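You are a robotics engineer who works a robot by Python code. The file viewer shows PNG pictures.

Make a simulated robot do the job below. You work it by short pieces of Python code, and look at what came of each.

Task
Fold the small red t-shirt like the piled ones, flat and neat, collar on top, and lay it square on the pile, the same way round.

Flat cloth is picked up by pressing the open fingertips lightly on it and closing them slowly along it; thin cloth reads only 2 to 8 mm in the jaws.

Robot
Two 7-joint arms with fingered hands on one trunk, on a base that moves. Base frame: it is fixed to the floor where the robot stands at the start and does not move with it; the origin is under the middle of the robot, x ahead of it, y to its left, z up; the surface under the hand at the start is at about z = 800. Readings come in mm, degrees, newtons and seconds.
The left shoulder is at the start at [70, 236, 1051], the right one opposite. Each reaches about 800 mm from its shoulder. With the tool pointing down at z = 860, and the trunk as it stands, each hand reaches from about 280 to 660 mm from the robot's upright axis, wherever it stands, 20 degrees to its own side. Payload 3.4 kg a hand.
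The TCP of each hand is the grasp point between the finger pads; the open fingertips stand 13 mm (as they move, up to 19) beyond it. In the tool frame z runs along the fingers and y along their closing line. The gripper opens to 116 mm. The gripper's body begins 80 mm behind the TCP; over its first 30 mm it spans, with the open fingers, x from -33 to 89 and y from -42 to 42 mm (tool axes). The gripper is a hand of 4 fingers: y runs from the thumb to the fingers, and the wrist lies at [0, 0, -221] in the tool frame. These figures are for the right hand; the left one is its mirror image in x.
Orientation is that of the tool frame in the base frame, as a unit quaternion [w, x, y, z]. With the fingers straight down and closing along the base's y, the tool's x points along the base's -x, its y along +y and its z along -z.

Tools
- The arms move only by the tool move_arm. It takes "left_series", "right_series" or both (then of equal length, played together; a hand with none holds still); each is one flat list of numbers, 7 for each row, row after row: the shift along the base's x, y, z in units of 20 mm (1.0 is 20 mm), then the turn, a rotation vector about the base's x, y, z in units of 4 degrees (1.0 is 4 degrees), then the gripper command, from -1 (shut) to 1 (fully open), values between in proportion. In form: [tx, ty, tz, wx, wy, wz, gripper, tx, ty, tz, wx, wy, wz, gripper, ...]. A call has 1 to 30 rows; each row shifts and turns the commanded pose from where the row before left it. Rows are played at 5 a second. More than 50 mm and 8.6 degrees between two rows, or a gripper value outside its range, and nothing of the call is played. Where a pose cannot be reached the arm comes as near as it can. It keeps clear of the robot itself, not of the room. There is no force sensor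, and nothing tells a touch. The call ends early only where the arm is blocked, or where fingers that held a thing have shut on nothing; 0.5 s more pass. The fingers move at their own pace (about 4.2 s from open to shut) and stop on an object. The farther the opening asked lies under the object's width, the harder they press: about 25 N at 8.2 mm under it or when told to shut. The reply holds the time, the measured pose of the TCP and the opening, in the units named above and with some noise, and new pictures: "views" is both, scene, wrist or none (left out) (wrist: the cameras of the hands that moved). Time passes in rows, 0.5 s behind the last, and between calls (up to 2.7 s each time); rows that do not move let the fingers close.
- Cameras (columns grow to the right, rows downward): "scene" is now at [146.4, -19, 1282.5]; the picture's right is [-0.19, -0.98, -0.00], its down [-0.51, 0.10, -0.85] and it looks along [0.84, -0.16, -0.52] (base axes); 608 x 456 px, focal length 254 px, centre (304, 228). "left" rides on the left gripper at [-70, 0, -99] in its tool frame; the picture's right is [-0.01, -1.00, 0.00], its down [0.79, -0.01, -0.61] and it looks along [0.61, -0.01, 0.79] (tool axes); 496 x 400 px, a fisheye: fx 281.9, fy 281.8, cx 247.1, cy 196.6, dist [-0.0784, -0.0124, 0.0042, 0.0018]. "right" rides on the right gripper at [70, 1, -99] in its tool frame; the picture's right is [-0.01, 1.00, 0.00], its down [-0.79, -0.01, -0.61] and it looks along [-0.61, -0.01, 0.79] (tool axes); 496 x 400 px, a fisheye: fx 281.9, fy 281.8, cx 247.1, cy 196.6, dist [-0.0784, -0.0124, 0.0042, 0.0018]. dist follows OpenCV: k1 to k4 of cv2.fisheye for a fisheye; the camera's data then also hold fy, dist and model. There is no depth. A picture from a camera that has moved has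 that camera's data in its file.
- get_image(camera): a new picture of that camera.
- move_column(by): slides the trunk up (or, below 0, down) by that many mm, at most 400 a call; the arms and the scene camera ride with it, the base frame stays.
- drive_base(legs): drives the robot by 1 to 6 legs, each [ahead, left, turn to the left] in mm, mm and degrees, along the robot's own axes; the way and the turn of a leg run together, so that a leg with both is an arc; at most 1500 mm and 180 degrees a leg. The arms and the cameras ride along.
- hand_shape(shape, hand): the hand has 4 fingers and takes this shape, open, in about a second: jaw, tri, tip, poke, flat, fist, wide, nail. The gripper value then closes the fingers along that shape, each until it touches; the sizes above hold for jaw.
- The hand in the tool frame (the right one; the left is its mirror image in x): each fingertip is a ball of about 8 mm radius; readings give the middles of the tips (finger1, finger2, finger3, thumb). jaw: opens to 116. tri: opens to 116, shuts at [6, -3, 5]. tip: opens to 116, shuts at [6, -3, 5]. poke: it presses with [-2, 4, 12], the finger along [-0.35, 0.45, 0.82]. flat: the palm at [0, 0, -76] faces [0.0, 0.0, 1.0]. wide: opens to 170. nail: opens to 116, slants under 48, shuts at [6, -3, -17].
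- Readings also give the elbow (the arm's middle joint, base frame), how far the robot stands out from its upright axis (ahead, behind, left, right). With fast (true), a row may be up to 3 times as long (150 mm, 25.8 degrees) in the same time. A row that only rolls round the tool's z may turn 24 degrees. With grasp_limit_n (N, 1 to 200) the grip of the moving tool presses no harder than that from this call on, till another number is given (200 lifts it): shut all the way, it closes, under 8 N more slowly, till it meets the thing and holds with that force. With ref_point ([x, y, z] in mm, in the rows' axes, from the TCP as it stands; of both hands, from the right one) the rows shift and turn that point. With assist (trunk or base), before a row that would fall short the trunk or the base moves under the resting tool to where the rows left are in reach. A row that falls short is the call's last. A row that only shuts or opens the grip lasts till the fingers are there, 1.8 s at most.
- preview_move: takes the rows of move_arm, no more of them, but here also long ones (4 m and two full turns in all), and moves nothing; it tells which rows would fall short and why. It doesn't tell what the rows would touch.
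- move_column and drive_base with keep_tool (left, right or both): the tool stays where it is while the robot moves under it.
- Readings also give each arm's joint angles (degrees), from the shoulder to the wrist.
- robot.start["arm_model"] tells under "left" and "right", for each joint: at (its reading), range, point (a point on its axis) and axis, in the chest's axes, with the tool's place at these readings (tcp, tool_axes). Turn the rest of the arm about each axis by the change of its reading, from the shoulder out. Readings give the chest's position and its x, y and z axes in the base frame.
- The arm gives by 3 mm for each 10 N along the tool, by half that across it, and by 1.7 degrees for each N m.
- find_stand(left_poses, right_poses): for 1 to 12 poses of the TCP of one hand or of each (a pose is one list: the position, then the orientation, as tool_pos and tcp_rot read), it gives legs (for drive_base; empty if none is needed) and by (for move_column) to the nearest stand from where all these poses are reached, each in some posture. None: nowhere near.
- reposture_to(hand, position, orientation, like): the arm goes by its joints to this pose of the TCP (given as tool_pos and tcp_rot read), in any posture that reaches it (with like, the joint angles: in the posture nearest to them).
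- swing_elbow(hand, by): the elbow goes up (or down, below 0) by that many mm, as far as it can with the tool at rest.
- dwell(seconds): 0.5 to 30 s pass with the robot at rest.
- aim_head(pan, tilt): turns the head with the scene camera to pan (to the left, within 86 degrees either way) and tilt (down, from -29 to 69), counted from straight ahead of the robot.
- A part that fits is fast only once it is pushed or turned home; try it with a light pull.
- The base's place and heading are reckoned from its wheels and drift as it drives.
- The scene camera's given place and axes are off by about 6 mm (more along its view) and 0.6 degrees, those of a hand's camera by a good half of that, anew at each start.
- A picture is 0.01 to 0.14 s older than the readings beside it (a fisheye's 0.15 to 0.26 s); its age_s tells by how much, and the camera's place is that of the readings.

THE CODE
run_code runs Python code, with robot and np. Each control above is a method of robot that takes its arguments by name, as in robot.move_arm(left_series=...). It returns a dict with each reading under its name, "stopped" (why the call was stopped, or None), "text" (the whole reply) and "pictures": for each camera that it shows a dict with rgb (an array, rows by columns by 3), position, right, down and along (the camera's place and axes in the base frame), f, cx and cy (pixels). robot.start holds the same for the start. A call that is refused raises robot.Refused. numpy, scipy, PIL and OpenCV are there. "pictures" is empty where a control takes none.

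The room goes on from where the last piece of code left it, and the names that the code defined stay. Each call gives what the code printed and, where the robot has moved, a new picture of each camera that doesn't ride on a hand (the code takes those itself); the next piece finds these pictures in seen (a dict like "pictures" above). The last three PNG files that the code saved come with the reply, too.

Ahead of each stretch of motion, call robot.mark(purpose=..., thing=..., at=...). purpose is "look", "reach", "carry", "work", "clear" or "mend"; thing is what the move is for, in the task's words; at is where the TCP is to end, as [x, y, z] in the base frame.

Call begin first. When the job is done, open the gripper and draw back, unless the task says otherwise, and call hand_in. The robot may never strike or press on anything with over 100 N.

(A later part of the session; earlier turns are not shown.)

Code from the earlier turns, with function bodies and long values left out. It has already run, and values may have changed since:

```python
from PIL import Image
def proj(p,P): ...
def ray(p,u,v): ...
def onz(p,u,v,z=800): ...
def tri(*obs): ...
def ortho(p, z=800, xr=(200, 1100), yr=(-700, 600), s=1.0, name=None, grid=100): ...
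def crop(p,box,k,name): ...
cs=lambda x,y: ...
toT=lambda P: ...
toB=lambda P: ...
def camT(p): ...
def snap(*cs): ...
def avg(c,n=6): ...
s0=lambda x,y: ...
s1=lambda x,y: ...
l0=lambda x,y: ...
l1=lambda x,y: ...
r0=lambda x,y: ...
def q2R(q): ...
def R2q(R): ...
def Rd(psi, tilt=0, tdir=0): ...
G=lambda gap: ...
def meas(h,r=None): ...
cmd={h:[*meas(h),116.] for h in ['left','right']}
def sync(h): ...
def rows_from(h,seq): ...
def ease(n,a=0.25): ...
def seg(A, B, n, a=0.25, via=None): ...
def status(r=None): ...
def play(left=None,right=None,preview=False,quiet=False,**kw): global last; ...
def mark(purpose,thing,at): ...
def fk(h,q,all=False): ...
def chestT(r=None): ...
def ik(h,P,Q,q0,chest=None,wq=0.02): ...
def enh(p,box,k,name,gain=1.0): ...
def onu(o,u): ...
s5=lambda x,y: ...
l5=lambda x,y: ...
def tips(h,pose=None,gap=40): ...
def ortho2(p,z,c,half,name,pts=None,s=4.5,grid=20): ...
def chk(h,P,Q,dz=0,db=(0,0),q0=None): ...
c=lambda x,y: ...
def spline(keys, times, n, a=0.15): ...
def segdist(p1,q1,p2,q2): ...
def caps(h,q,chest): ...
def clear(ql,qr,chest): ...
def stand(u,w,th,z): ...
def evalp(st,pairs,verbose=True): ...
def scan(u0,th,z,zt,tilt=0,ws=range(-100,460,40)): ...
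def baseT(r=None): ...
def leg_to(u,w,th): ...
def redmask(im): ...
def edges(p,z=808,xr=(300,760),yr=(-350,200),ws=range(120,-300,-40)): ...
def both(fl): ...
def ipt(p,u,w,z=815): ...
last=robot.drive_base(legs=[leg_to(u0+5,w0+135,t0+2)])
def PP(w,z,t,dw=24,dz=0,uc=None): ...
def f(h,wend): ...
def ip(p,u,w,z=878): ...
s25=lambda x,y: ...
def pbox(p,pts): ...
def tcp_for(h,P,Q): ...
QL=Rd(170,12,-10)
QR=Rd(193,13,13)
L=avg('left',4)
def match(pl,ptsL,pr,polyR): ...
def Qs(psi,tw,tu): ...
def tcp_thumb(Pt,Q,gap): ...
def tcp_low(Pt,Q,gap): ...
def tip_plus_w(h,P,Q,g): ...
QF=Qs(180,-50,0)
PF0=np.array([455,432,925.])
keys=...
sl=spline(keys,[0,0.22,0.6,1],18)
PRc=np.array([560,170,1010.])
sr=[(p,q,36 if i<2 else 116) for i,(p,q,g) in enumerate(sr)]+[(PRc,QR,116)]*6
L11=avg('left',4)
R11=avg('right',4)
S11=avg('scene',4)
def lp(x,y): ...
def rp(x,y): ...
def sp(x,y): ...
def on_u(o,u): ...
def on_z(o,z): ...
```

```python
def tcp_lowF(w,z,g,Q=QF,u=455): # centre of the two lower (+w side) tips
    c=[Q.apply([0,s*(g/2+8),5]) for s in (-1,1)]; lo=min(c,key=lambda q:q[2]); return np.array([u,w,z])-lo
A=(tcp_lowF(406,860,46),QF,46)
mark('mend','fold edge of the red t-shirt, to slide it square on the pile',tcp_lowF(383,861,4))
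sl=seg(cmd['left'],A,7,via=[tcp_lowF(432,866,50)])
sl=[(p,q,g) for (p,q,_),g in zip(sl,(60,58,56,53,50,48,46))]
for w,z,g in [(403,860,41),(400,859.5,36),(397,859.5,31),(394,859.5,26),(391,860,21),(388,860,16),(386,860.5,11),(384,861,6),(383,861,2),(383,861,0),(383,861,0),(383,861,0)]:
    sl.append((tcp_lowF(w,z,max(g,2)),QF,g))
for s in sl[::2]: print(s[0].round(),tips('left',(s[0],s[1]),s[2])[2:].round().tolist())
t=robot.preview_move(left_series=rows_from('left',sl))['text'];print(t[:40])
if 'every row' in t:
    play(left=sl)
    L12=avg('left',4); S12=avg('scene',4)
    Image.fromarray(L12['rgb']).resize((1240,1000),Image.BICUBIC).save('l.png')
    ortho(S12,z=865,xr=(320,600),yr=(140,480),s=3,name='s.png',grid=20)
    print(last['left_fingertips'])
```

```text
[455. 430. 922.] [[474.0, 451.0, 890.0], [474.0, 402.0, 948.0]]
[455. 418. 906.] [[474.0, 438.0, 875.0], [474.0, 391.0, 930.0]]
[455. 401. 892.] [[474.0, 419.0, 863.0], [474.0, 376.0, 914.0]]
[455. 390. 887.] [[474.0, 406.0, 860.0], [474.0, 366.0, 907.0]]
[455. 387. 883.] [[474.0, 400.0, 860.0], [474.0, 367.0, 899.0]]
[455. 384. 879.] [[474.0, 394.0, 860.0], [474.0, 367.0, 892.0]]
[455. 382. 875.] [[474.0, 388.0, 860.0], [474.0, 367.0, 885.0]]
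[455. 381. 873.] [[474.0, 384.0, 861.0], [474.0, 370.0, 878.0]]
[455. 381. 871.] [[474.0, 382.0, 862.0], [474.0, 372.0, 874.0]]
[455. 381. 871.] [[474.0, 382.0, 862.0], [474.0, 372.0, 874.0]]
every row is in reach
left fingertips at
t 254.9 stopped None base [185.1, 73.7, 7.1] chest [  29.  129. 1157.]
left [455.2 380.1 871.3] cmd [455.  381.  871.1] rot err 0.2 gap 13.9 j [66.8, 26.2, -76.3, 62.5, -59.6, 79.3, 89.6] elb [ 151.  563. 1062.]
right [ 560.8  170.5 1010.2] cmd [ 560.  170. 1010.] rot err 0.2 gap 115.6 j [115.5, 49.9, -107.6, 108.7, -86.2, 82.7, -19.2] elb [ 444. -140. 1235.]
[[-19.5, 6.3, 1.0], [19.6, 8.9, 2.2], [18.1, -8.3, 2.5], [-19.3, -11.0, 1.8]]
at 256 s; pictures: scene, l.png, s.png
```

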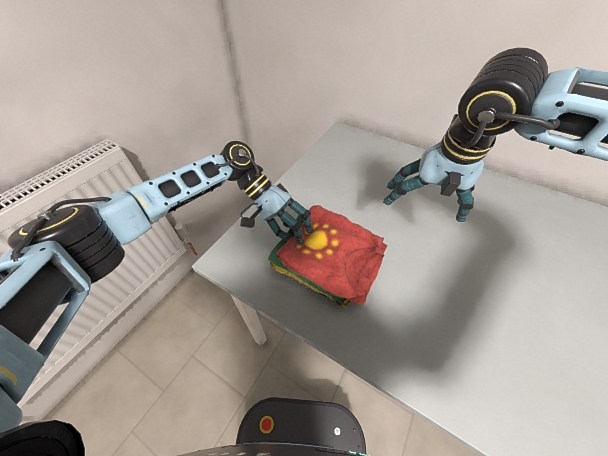

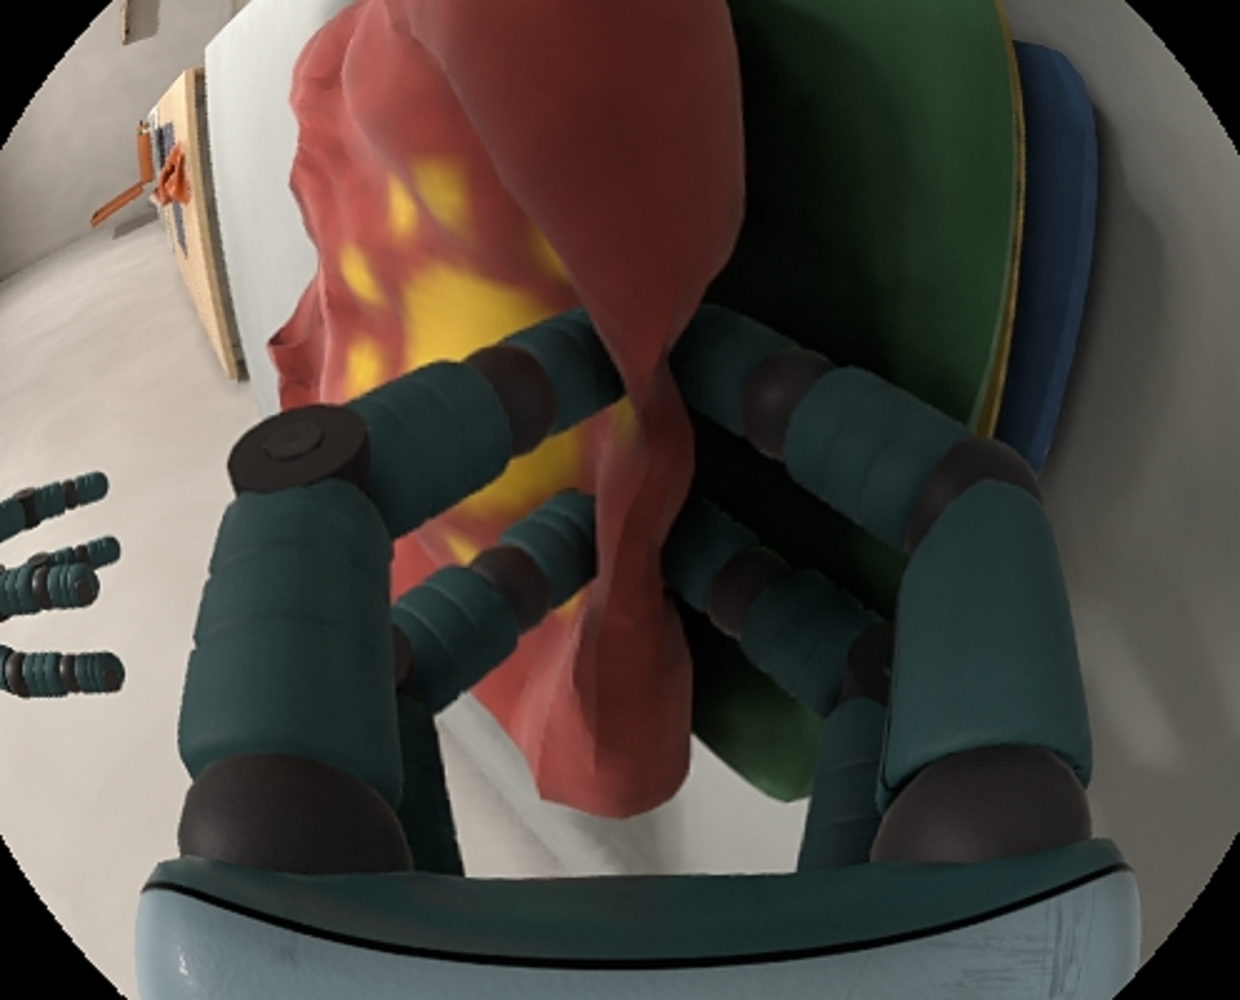

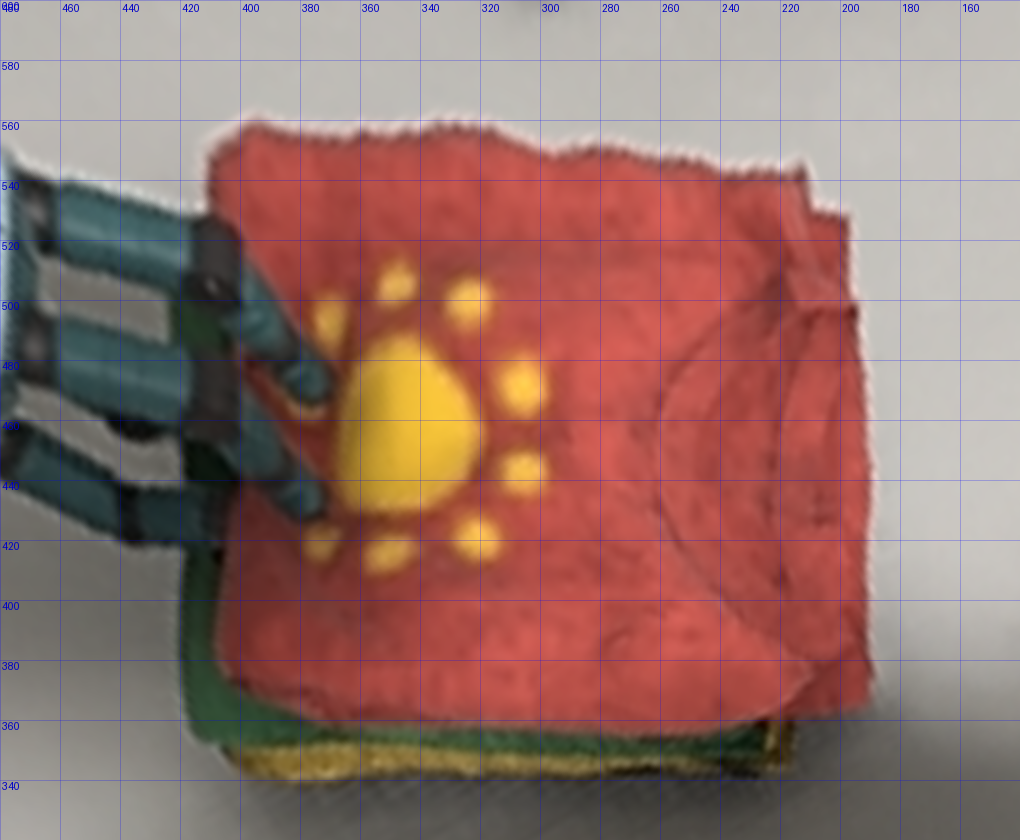

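```python
P0=cmd['left'][0].copy(); P1=P0+[2,25,8]
mark('mend','red t-shirt, slid square on the pile',P1)
sl=seg(cmd['left'],(P1,QF,0),9,via=[P0+[0,2,10]])+[(P1,QF,0)]
play(left=sl)
L13=avg('left',4); S13=avg('scene',4); R13=avg('right',4)
Image.fromarray(L13['rgb']).resize((1240,1000),Image.BICUBIC).save('l.png')
ortho(S13,z=865,xr=(320,600),yr=(140,480),s=3,name='s.png',grid=20)
enh(R13,(0,80,260,300),4.5,'r.png',0.5)
print(last['left_fingertips'])
```

```text
t 258.2 stopped None base [185.1, 73.7, 7.1] chest [  29.  129. 1157.]
left [457.3 404.2 878.8] cmd [457.  406.  879.1] rot err 0.2 gap 13.8 j [68.0, 26.3, -75.6, 58.4, -58.7, 82.7, 87.0] elb [ 153.  565. 1068.]
right [ 560.9  170.4 1010.2] cmd [ 560.  170. 1010.] rot err 0.2 gap 115.6 j [115.5, 49.9, -107.6, 108.7, -86.2, 82.7, -19.2] elb [ 444. -140. 1235.]
[[-19.5, 6.3, 1.0], [19.6, 8.9, 2.2], [18.1, -8.3, 2.5], [-19.3, -11.0, 1.8]]
at 258 s; pictures: scene, l.png, s.png, r.png
```

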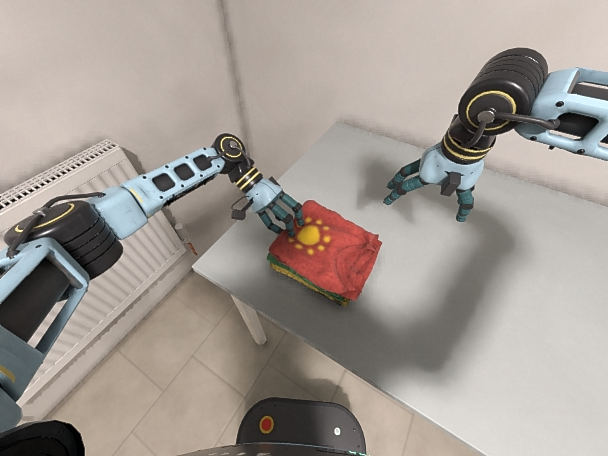

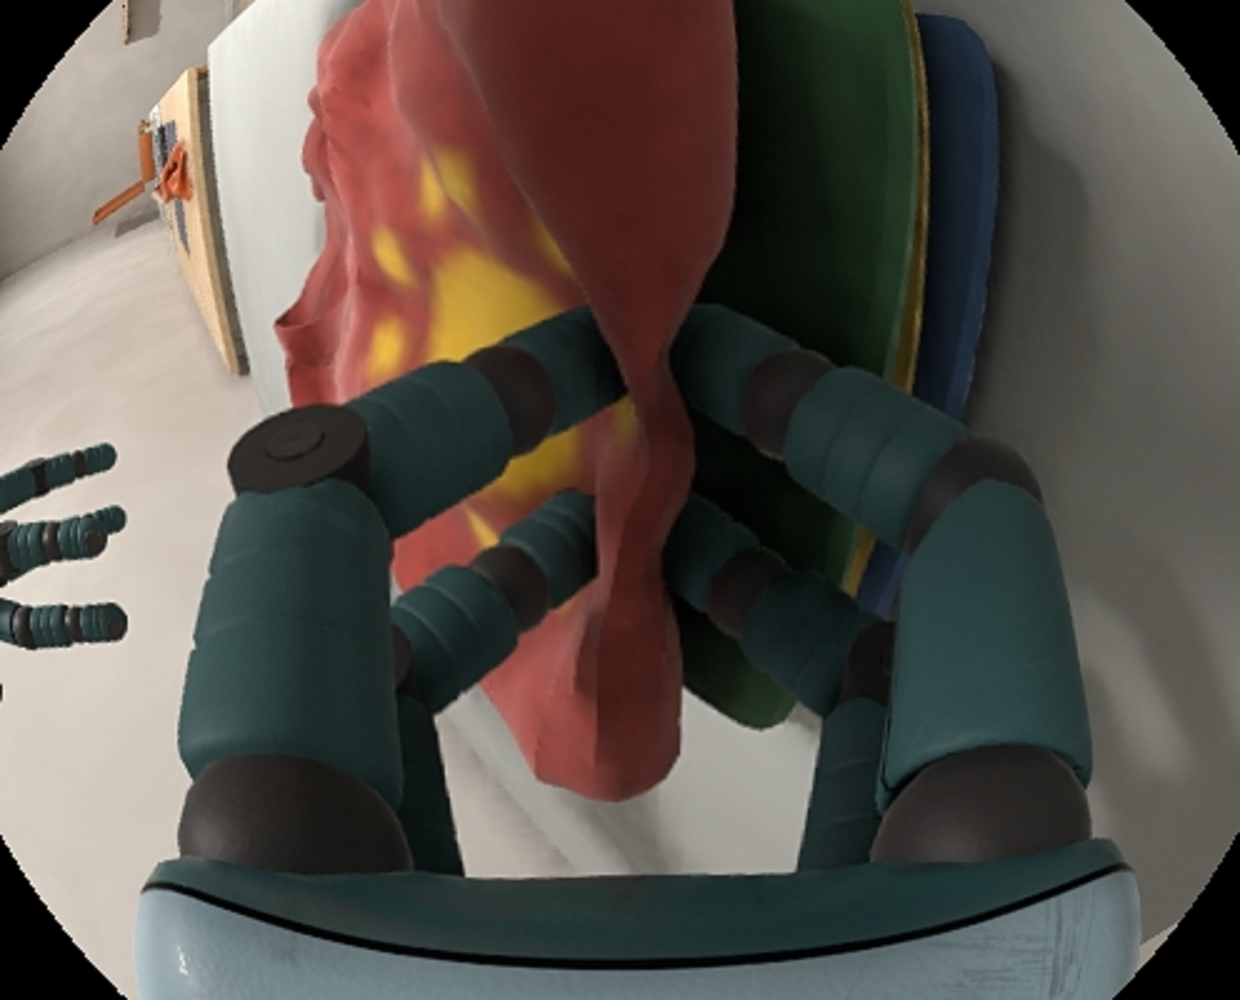

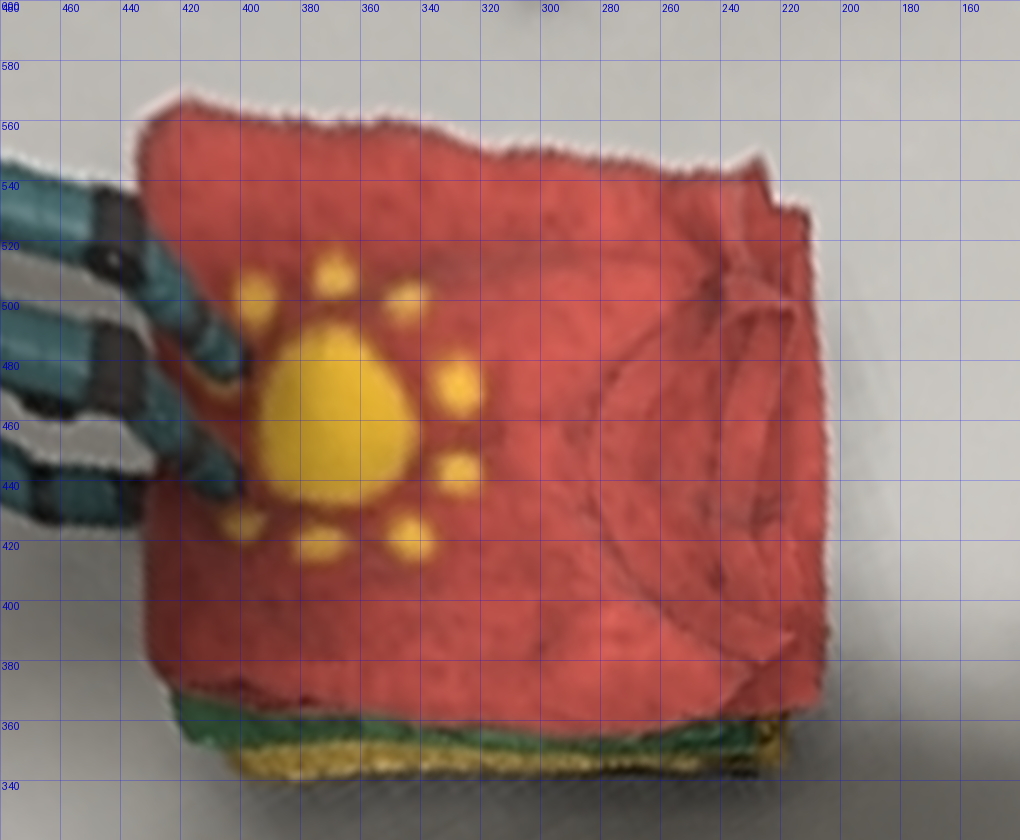

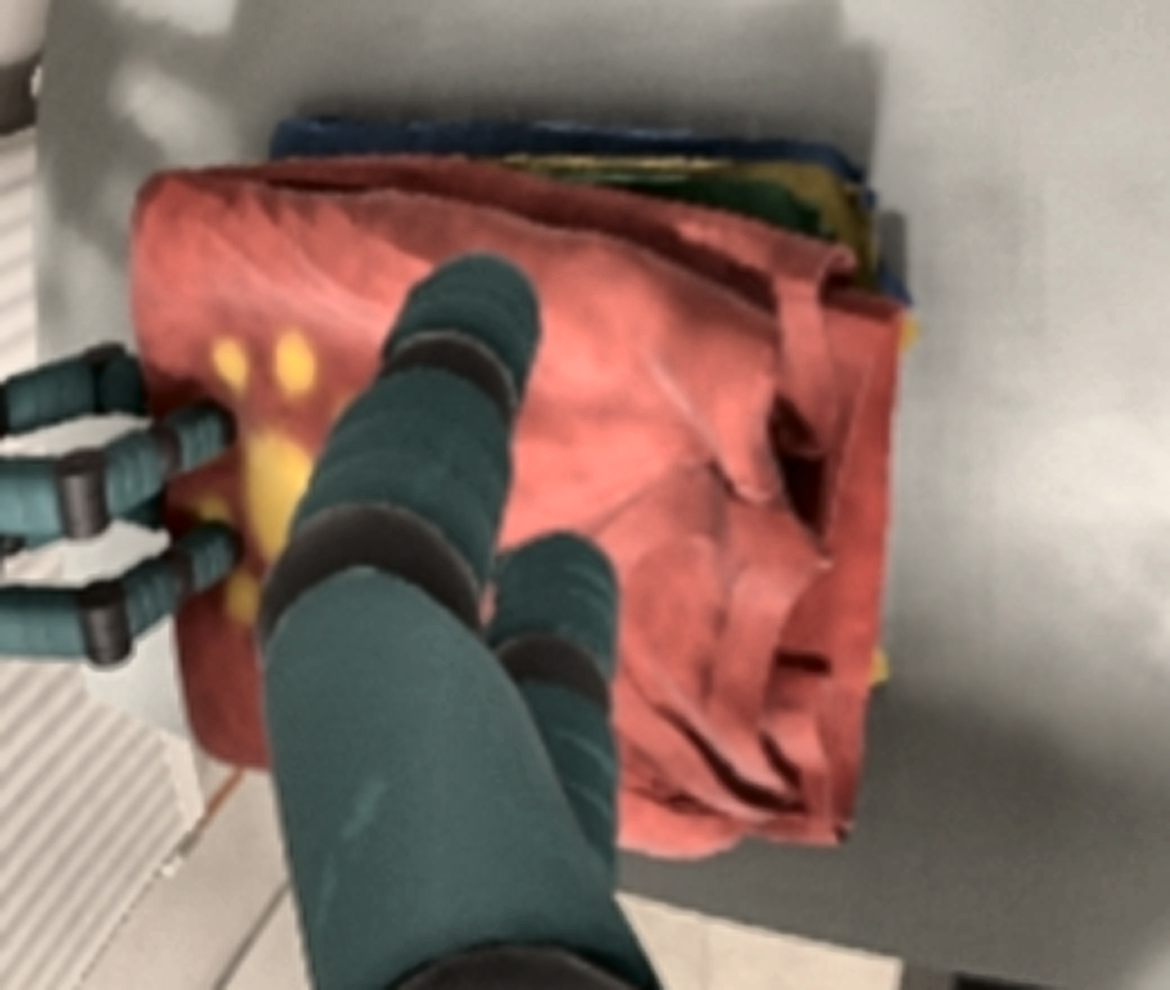

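```python
sl=[]
for w,z,g in [(410,867,4),(412,865,10),(413,864,16),(414,863,22),(416,863,28),(420,863,34),(427,863,40),(436,864,45),(446,868,50),(454,876,55),(458,886,58),(459,892,60)]:
    sl.append((tcp_lowF(w,z,g,u=457),QF,g))
mark('clear','red t-shirt',sl[-1][0])
play(left=sl)
L14=avg('left',4); S14=avg('scene',4); R14=avg('right',4)
Image.fromarray(L14['rgb']).resize((1240,1000),Image.BICUBIC).save('l.png')
ortho(S14,z=865,xr=(320,600),yr=(140,480),s=3,name='s.png',grid=20)
enh(R14,(0,80,260,300),4.5,'r.png',0.5)
```

```text
t 261.1 stopped None base [185.1, 73.7, 7.1] chest [  29.  129. 1157.]
left [457.2 437.5 924. ] cmd [457.  438.4 924.3] rot err 0.3 gap 59.5 j [72.6, 28.3, -74.0, 56.4, -57.1, 88.9, 87.5] elb [ 151.  575. 1089.]
right [ 560.8  170.5 1010.2] cmd [ 560.  170. 1010.] rot err 0.2 gap 115.6 j [115.5, 49.9, -107.6, 108.7, -86.2, 82.7, -19.2] elb [ 444. -140. 1235.]
at 261 s; pictures: scene, l.png, s.png, r.png
```

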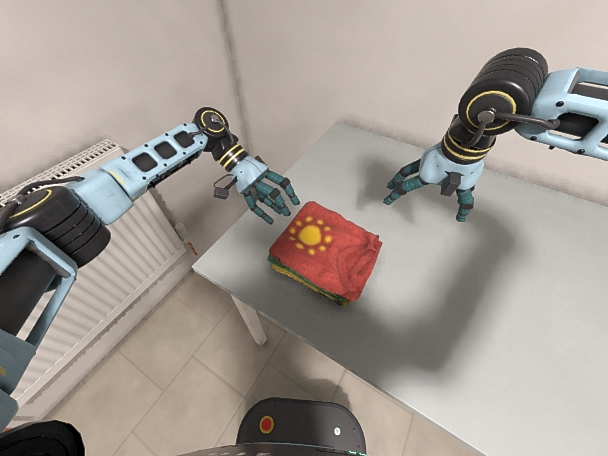

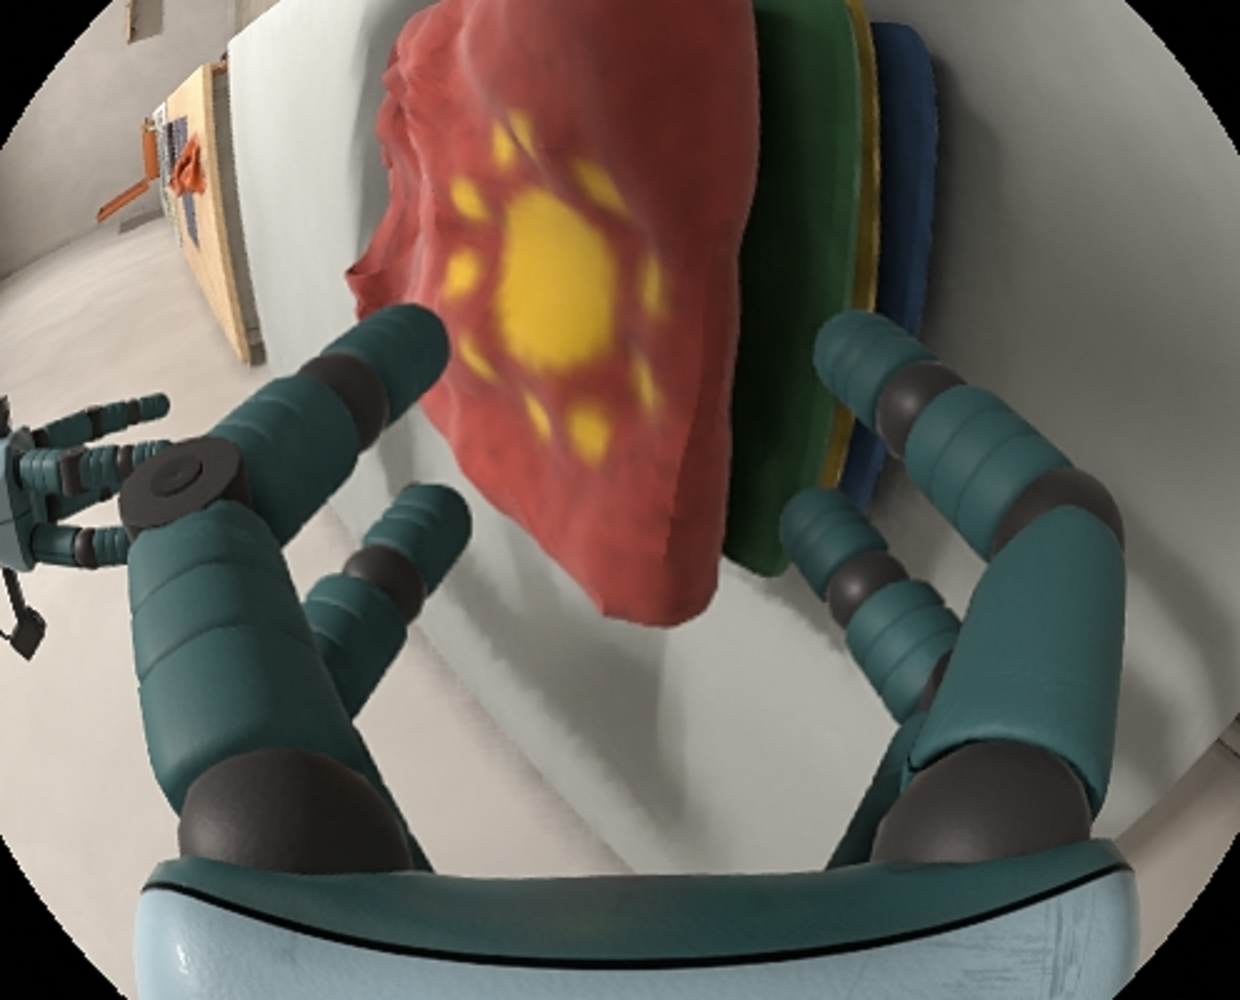

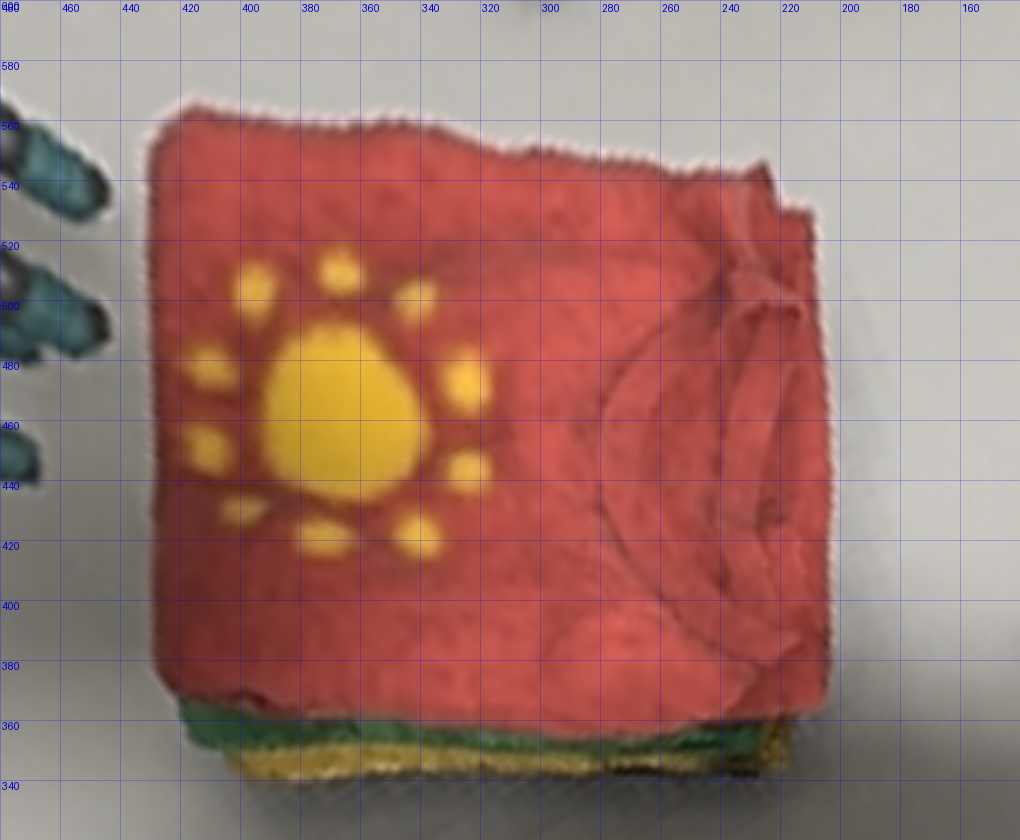

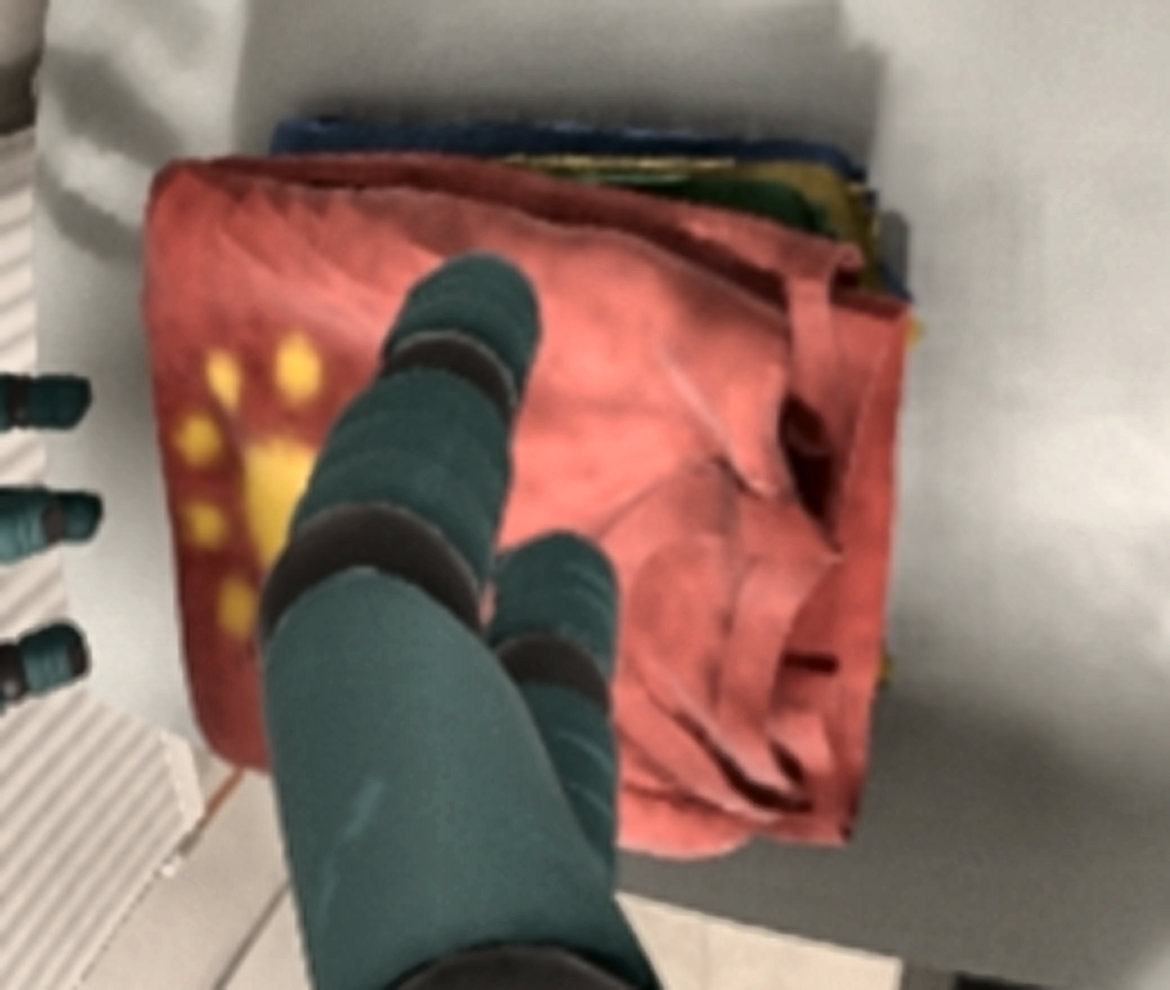

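```python
def lp(x,y): return (L14,x/2.5,y/2.5)
def rp(x,y): return (R14,x/4.5,80+y/4.5)
def sp(x,y):
    P=np.array([600-y/3,480-x/3,865.]); uv=proj(S14,P); return (S14,uv[0],uv[1])
print('a',tri(lp(652,285),sp(208,450),rp(203,524)))
print('b',tri(lp(645,388),sp(210,370),rp(199,439)))
print('c',tri(lp(588,432),sp(255,290),rp(224,378)))
print('g',tri(lp(540,415),sp(341,272),rp(298,367)))
print('d',tri(lp(598,185),sp(243,510),rp(237,608)))
print('e',tri(lp(517,130),sp(323,537)))
print('f',tri(lp(503,148),sp(419,537)))
print('h',tri(lp(467,198),sp(468,471)))
print('i',tri(lp(461,275),sp(468,380)))
print('j',tri(lp(475,358),sp(415,301)))
print('far neck',tri(lp(348,273),sp(803,310),rp(838,555)))
print('near neck',tri(sp(800,637),rp(808,805)))
print('hem far',tri(sp(812,213),rp(908,312)))
print('hem far2',tri(sp(768,165),rp(858,250)))
print('hem near',tri(sp(825,705),rp(848,840)))
print('fold far corner',tri(lp(605,612),sp(195,105),rp(215,182)))
enh(S14,(255,190,395,315),8,'s.png',0.5)
enh(L14,(120,0,400,270),4,'l.png',0.7)
```

```text
a (array([442.5, 401.6, 881.7]), array([2.9, 3.3, 1.9]))
b (array([468.9, 400.8, 882.1]), array([4.1, 3.9, 2.5]))
c (array([489.9, 384. , 887.4]), array([3. , 3.3, 2.4]))
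g (array([496.9, 357.5, 885.9]), array([3. , 3.2, 2.1]))
d (array([420.4, 387.8, 885.9]), array([3. , 3.6, 2.7]))
e (array([407.1, 361.9, 893.6]), array([2., 2.]))
f (array([415.2, 335.5, 881.4]), array([3.1, 3.1]))
h (array([433.4, 318.7, 885.6]), array([2.6, 2.6]))
i (array([459.7, 317.9, 889.5]), array([2.4, 2.4]))
j (array([482. , 333.7, 894.8]), array([3.3, 3.3]))
far neck (array([482.4, 211.3, 892.5]), array([4. , 4.5, 2. ]))
near neck (array([390.7, 214.8, 859.2]), array([1.2, 1.2]))
hem far (array([529.9, 209. , 863.8]), array([0.4, 0.4]))
hem far2 (array([542.4, 222.4, 867.9]), array([1.4, 1.4]))
hem near (array([372.4, 205.2, 848.5]), array([0.3, 0.3]))
fold far corner (array([543.3, 396.2, 891.1]), array([ 6.9,  6.8, 10.8]))
at 261 s; pictures: s.png, l.png
```

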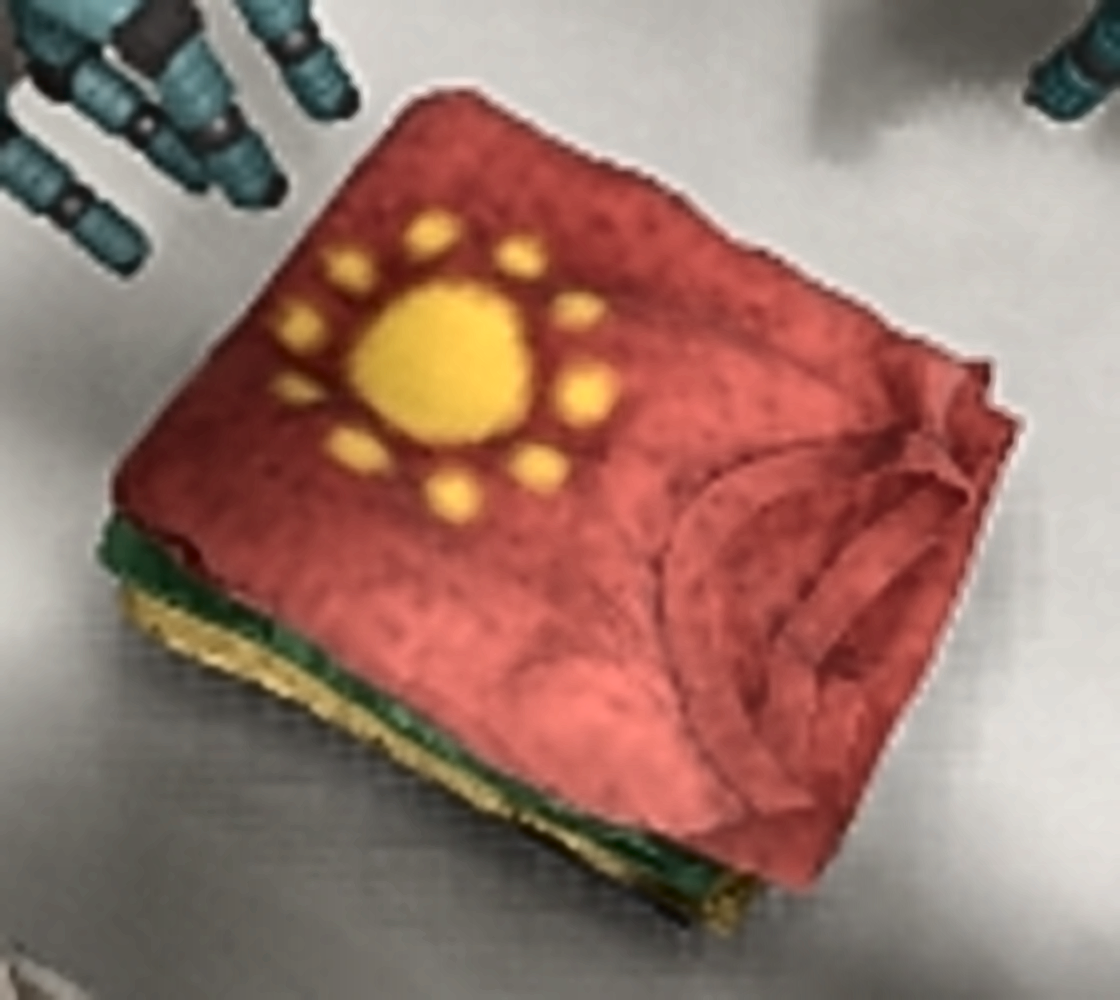

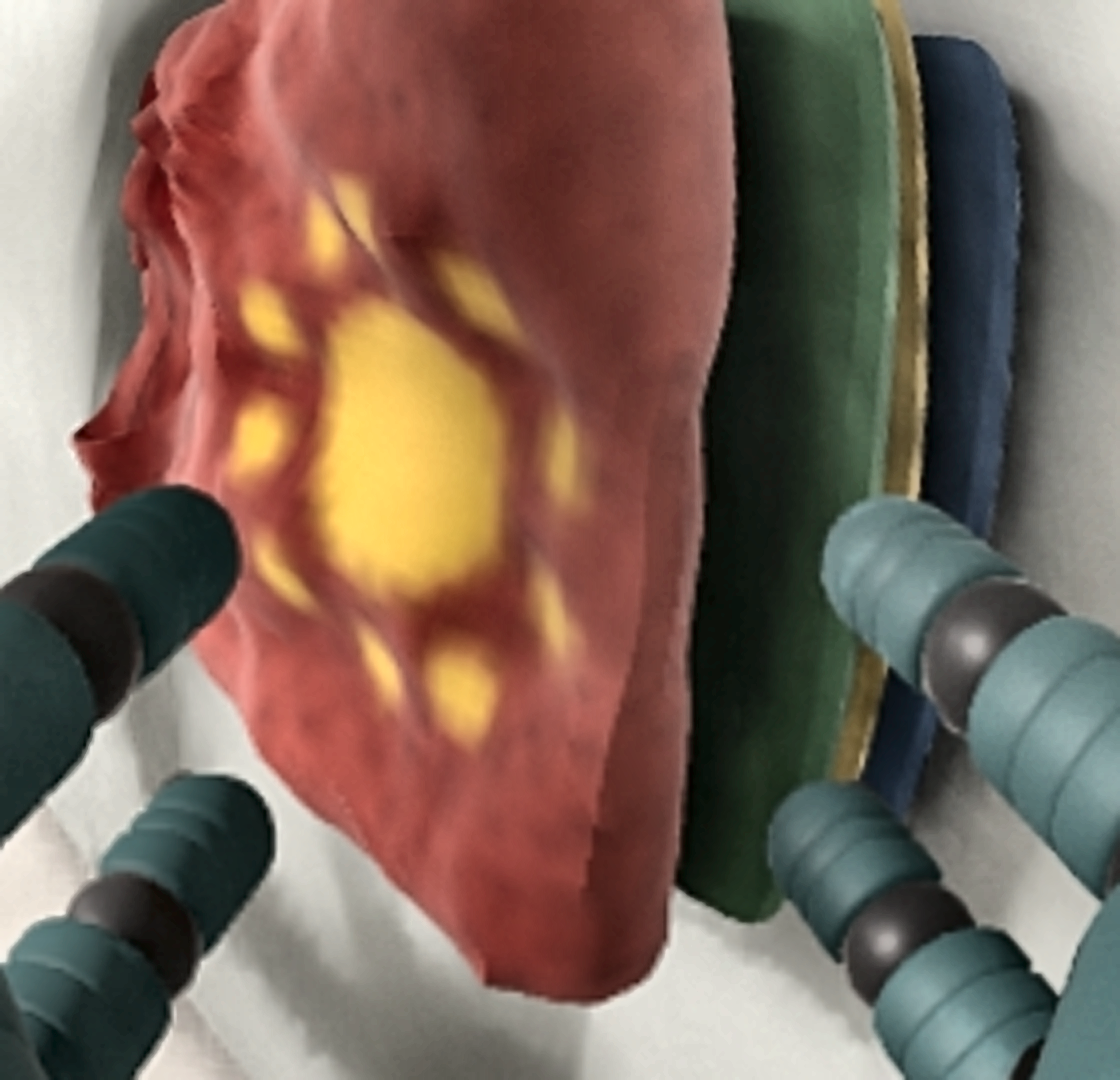

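```python
# joints of the near finger pair in the tool frame, from the closed-hand picture L (taken earlier at the shoulder)
Pc=np.array([369.,272.7,869.6]); 
for name,(x,y) in dict(tipA=(590,340),j1A=(525,385),j2A=(342,450),tipB=(660,345),j1B=(735,390),j2B=(915,495)).items():
    d=QL.inv().apply(ray(L,x/2.5,y/2.5)); o=QL.inv().apply(L['position']-Pc); print(name,(o+d*(-19-o[0])/d[0]).round(1))
for psi in (180,):
  for tw in (45,50):
    Q=Qs(psi,tw,0)
    for P in ([500,262,868],[500,325,868]):
        q,e,el=ik('right',P,Q,np.array([115.5,49.9,-107.6,108.7,-86.2,82.7,-19.2])); print(psi,tw,P,np.round(q),round(e,1),el.round())
```

```text
tipA [-19.    4.4   9.6]
j1A [-19.   13.8  -6.5]
j2A [-19.   38.2 -24. ]
tipB [-19.   -7.6   7.8]
j1B [-19.  -18.3  -7.5]
j2B [-19.  -39.2 -33.4]
180 45 [500, 262, 868] [  86.   59. -110.  113.  -91.   25.  -14.] 0.0 [ 441. -172. 1137.]
180 45 [500, 325, 868] [  83.   46. -105.  105.  -97.   27.   -5.] 0.0 [ 460. -117. 1125.]
180 50 [500, 262, 868] [  84.   61. -110.  113.  -86.   19.  -22.] 0.0 [ 436. -180. 1131.]
180 50 [500, 325, 868] [  81.   48. -105.  105.  -96.   21.   -8.] 0.0 [ 457. -126. 1118.]
at 261 s; pictures: none, as the robot has not moved
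```

```python
QPL=Qs(180,-46,0); QPR=Qs(180,46,0)
def pad(Q,u,w,zb):
    c=[Q.apply([0,s*4.5,5.5]) for s in (-1,1)]; lo=min(c,key=lambda q:q[2]); return np.array([u,w,zb+8.])-lo
A1=pad(QPL,398,367,853); B1=pad(QPR,497,333,856)
mark('work','red t-shirt, patted flat',A1)
n=26
keysL=[tuple(cmd['left']),(cmd['left'][0]+[-14,-16,14],Qs(180,-48,0),20),(A1+[0,2,68],QPL,0),(A1+[0,0,42],QPL,0),(A1,QPL,0)]
keysR=[tuple(cmd['right']),(np.array([532,255,985.]),Qs(186,26,6),55),(B1+[0,-2,72],QPR,12),(B1+[0,0,42],QPR,0),(B1,QPR,0)]
sl=spline(keysL,[0,0.3,0.62,0.76,1],n)+[(A1,QPL,0)]*2
sr=spline(keysR,[0,0.3,0.62,0.76,1],n)+[(B1,QPR,0)]*2
sl=[(p,q,max(0,60-5.5*(i+1))) for i,(p,q,g) in enumerate(sl)]; sr=[(p,q,max(0,116-5.8*(i+1))) for i,(p,q,g) in enumerate(sr)]
for a,b in list(zip(sl,sr))[::3]: print(tips('left',a[:2],a[2])[:,2].min().round(),a[0].round(),tips('right',b[:2],b[2])[:,2].min().round(),b[0].round(),b[2])
t=robot.preview_move(left_series=rows_from('left',sl),right_series=rows_from('right',sr))['text'];print(t[:300])
if 'every row' in t:
    play(left=sl,right=sr)
    L15=avg('left',3); S15=avg('scene',3); R15=avg('right',3)
    Image.fromarray(L15['rgb']).resize((992,800),Image.BICUBIC).save('l.png')
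    Image.fromarray(R15['rgb']).resize((992,800),Image.BICUBIC).save('r.png')
    enh(S15,(255,190,395,315),8,'s.png',0.5)
    print(last['left_fingertips'],last['right_fingertips'])
```

```text
895.0 [457. 438. 925.] 1000.0 [ 560.  172. 1010.] 110.2
907.0 [455. 436. 931.] 988.0 [ 552.  198. 1004.] 92.8
920.0 [448. 428. 937.] 969.0 [539. 236. 992.] 75.4
927.0 [435. 414. 938.] 954.0 [524. 273. 978.] 58.0
928.0 [410. 385. 938.] 939.0 [505. 312. 961.] 40.60000000000001
926.0 [398. 369. 935.] 923.0 [497. 331. 940.] 23.200000000000003
899.0 [398. 368. 908.] 900.0 [497. 332. 911.] 5.799999999999997
875.0 [398. 368. 884.] 877.0 [497. 332. 886.] 0
860.0 [398. 368. 869.] 863.0 [497. 332. 872.] 0
859.0 [398. 368. 868.] 862.0 [497. 332. 871.] 0
every row is in reach
left fingertips at the last pose, as now bent (base frame): [[585.0, 151.0, 891.0], [621.0, 139.0, 892.0], [638.0, 188.0, 838.0], [603.0, 201.0, 837.0]]
right fingertips at the last pose, as now bent (base frame): [[698.0, 60.0, 820.0], [662.0, 73.0, 820.0], [693.0, 159.0, 915.
t 266.7 stopped None base [185.1, 73.7, 7.1] chest [  28.  129. 1157.]
left [397.8 366.5 868.3] cmd [398.  367.8 868.1] rot err 0.3 gap 1.2 j [64.6, 38.8, -78.1, 86.2, -64.0, 71.9, 99.4] elb [ 101.  598. 1063.]
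right [496.9 332.3 871.8] cmd [497.  332.2 871.1] rot err 0.3 gap 0.0 j [85.6, 45.4, -107.9, 105.4, -97.2, 24.7, -2.7] elb [ 462. -113. 1132.]
[[-18.6, 4.3, 2.3], [19.0, 4.8, 2.6], [18.9, -5.3, 2.7], [-19.2, -5.4, 3.3]] [[19.3, 6.4, 5.6], [-18.3, 3.3, 4.8], [-19.0, -4.7, 5.6], [18.4, -3.4, 5.3]]
at 268 s; pictures: scene, l.png, r.png, s.png
```

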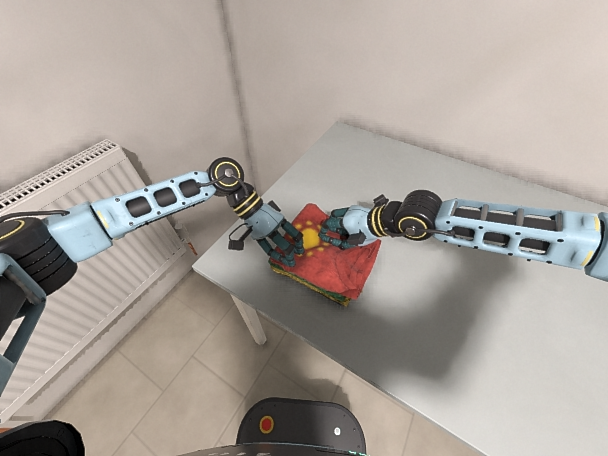

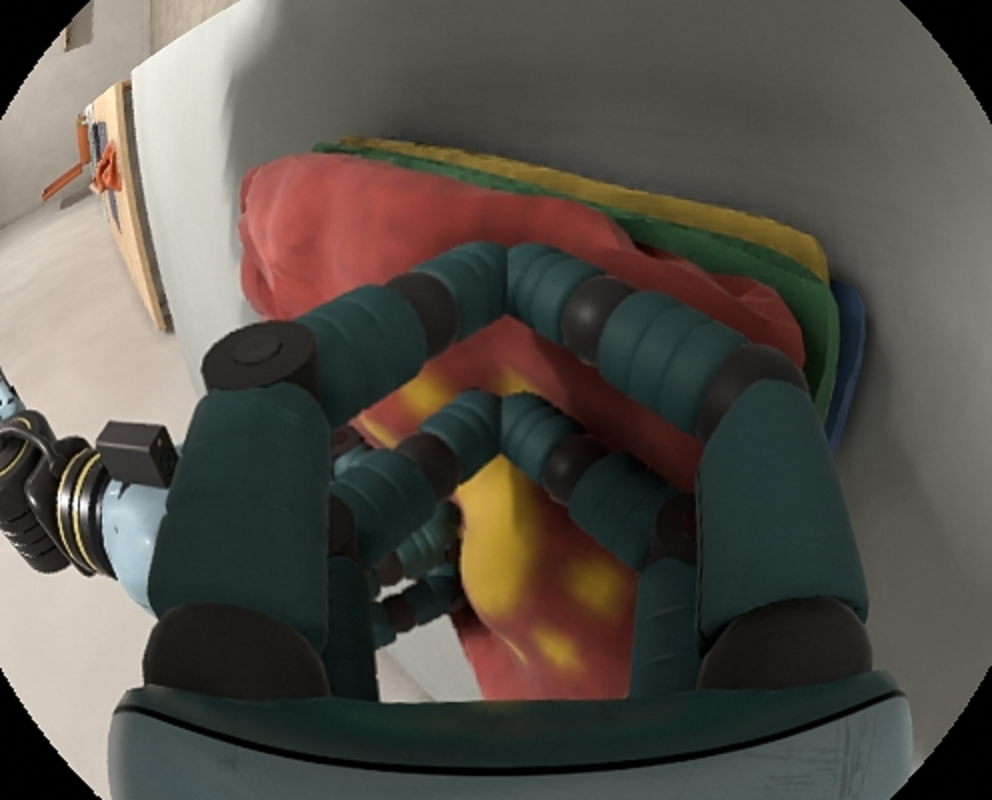

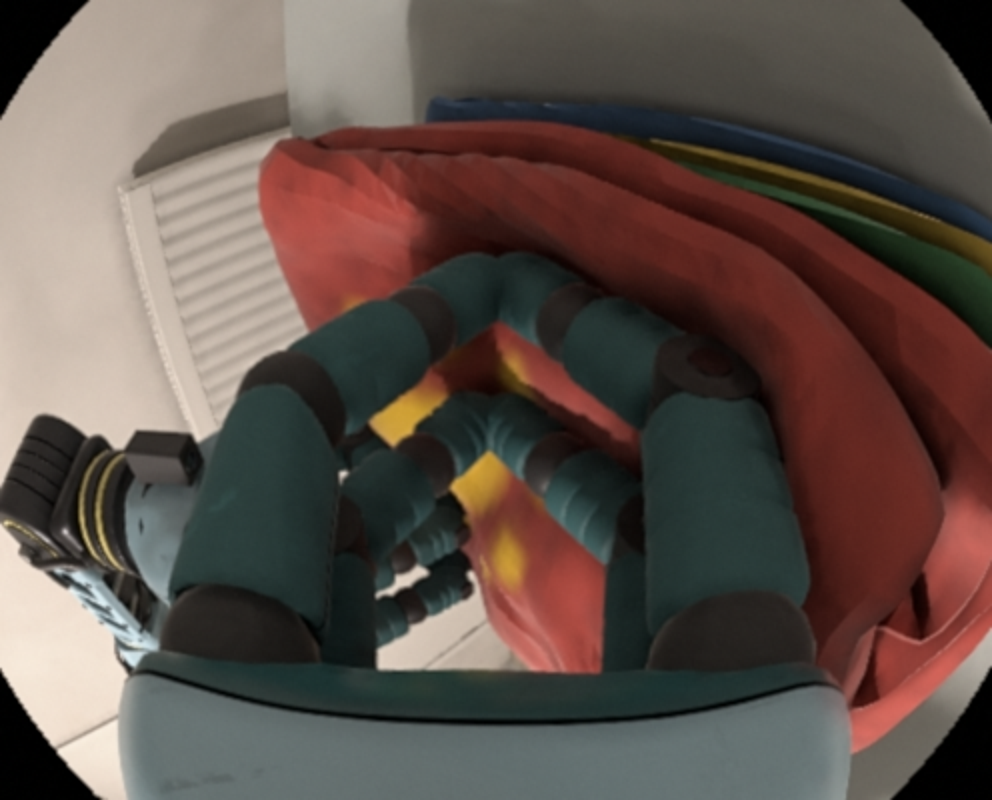

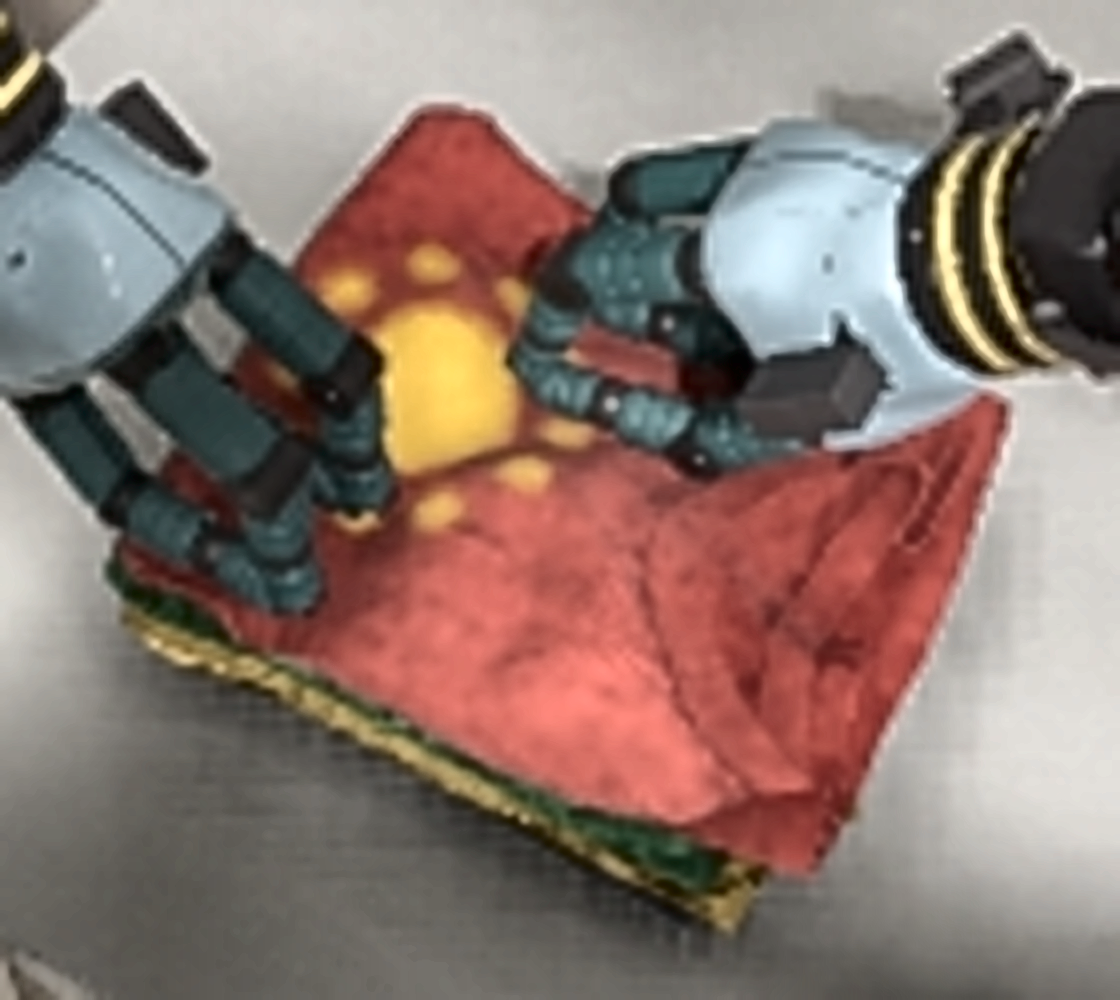

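```python
A2=pad(QPL,513,370,856); B2=pad(QPR,503,257,858)
mark('work','red t-shirt, patted flat',A2)
sl=seg(cmd['left'],(A2+[0,0,62],QPL,0),12,via=[A1+[0,0,70],A1+[25,0,72]])
sr=seg(cmd['right'],(B2+[0,0,58],QPR,0),12,via=[B1+[0,0,62],B1+[0,-25,64]])
t=robot.preview_move(left_series=rows_from('left',sl),right_series=rows_from('right',sr))['text'];print(t[:60])
if 'every row' in t:
    play(left=sl,right=sr)
    L16=avg('left',3); S16=avg('scene',3); R16=avg('right',3)
    Image.fromarray(L16['rgb']).resize((992,800),Image.BICUBIC).save('l.png')
    Image.fromarray(R16['rgb']).resize((992,800),Image.BICUBIC).save('r.png')
    enh(S16,(255,190,395,315),8,'s.png',0.5)
```

```text
every row is in reach
left fingertips at the last pose, as n
t 271.0 stopped None base [185.1, 73.7, 7.1] chest [  29.  128. 1157.]
left [513.1 369.8 932.7] cmd [513.  370.8 933.1] rot err 0.1 gap 0.0 j [77.0, 12.8, -75.7, 44.9, -61.0, 86.2, 91.7] elb [ 205.  521. 1102.]
right [503.7 256.5 931. ] cmd [503.  256.2 931.1] rot err 0.3 gap 0.0 j [91.6, 63.7, -104.9, 118.1, -84.7, 32.5, -15.4] elb [ 431. -193. 1154.]
at 271 s; pictures: scene, l.png, r.png, s.png
```

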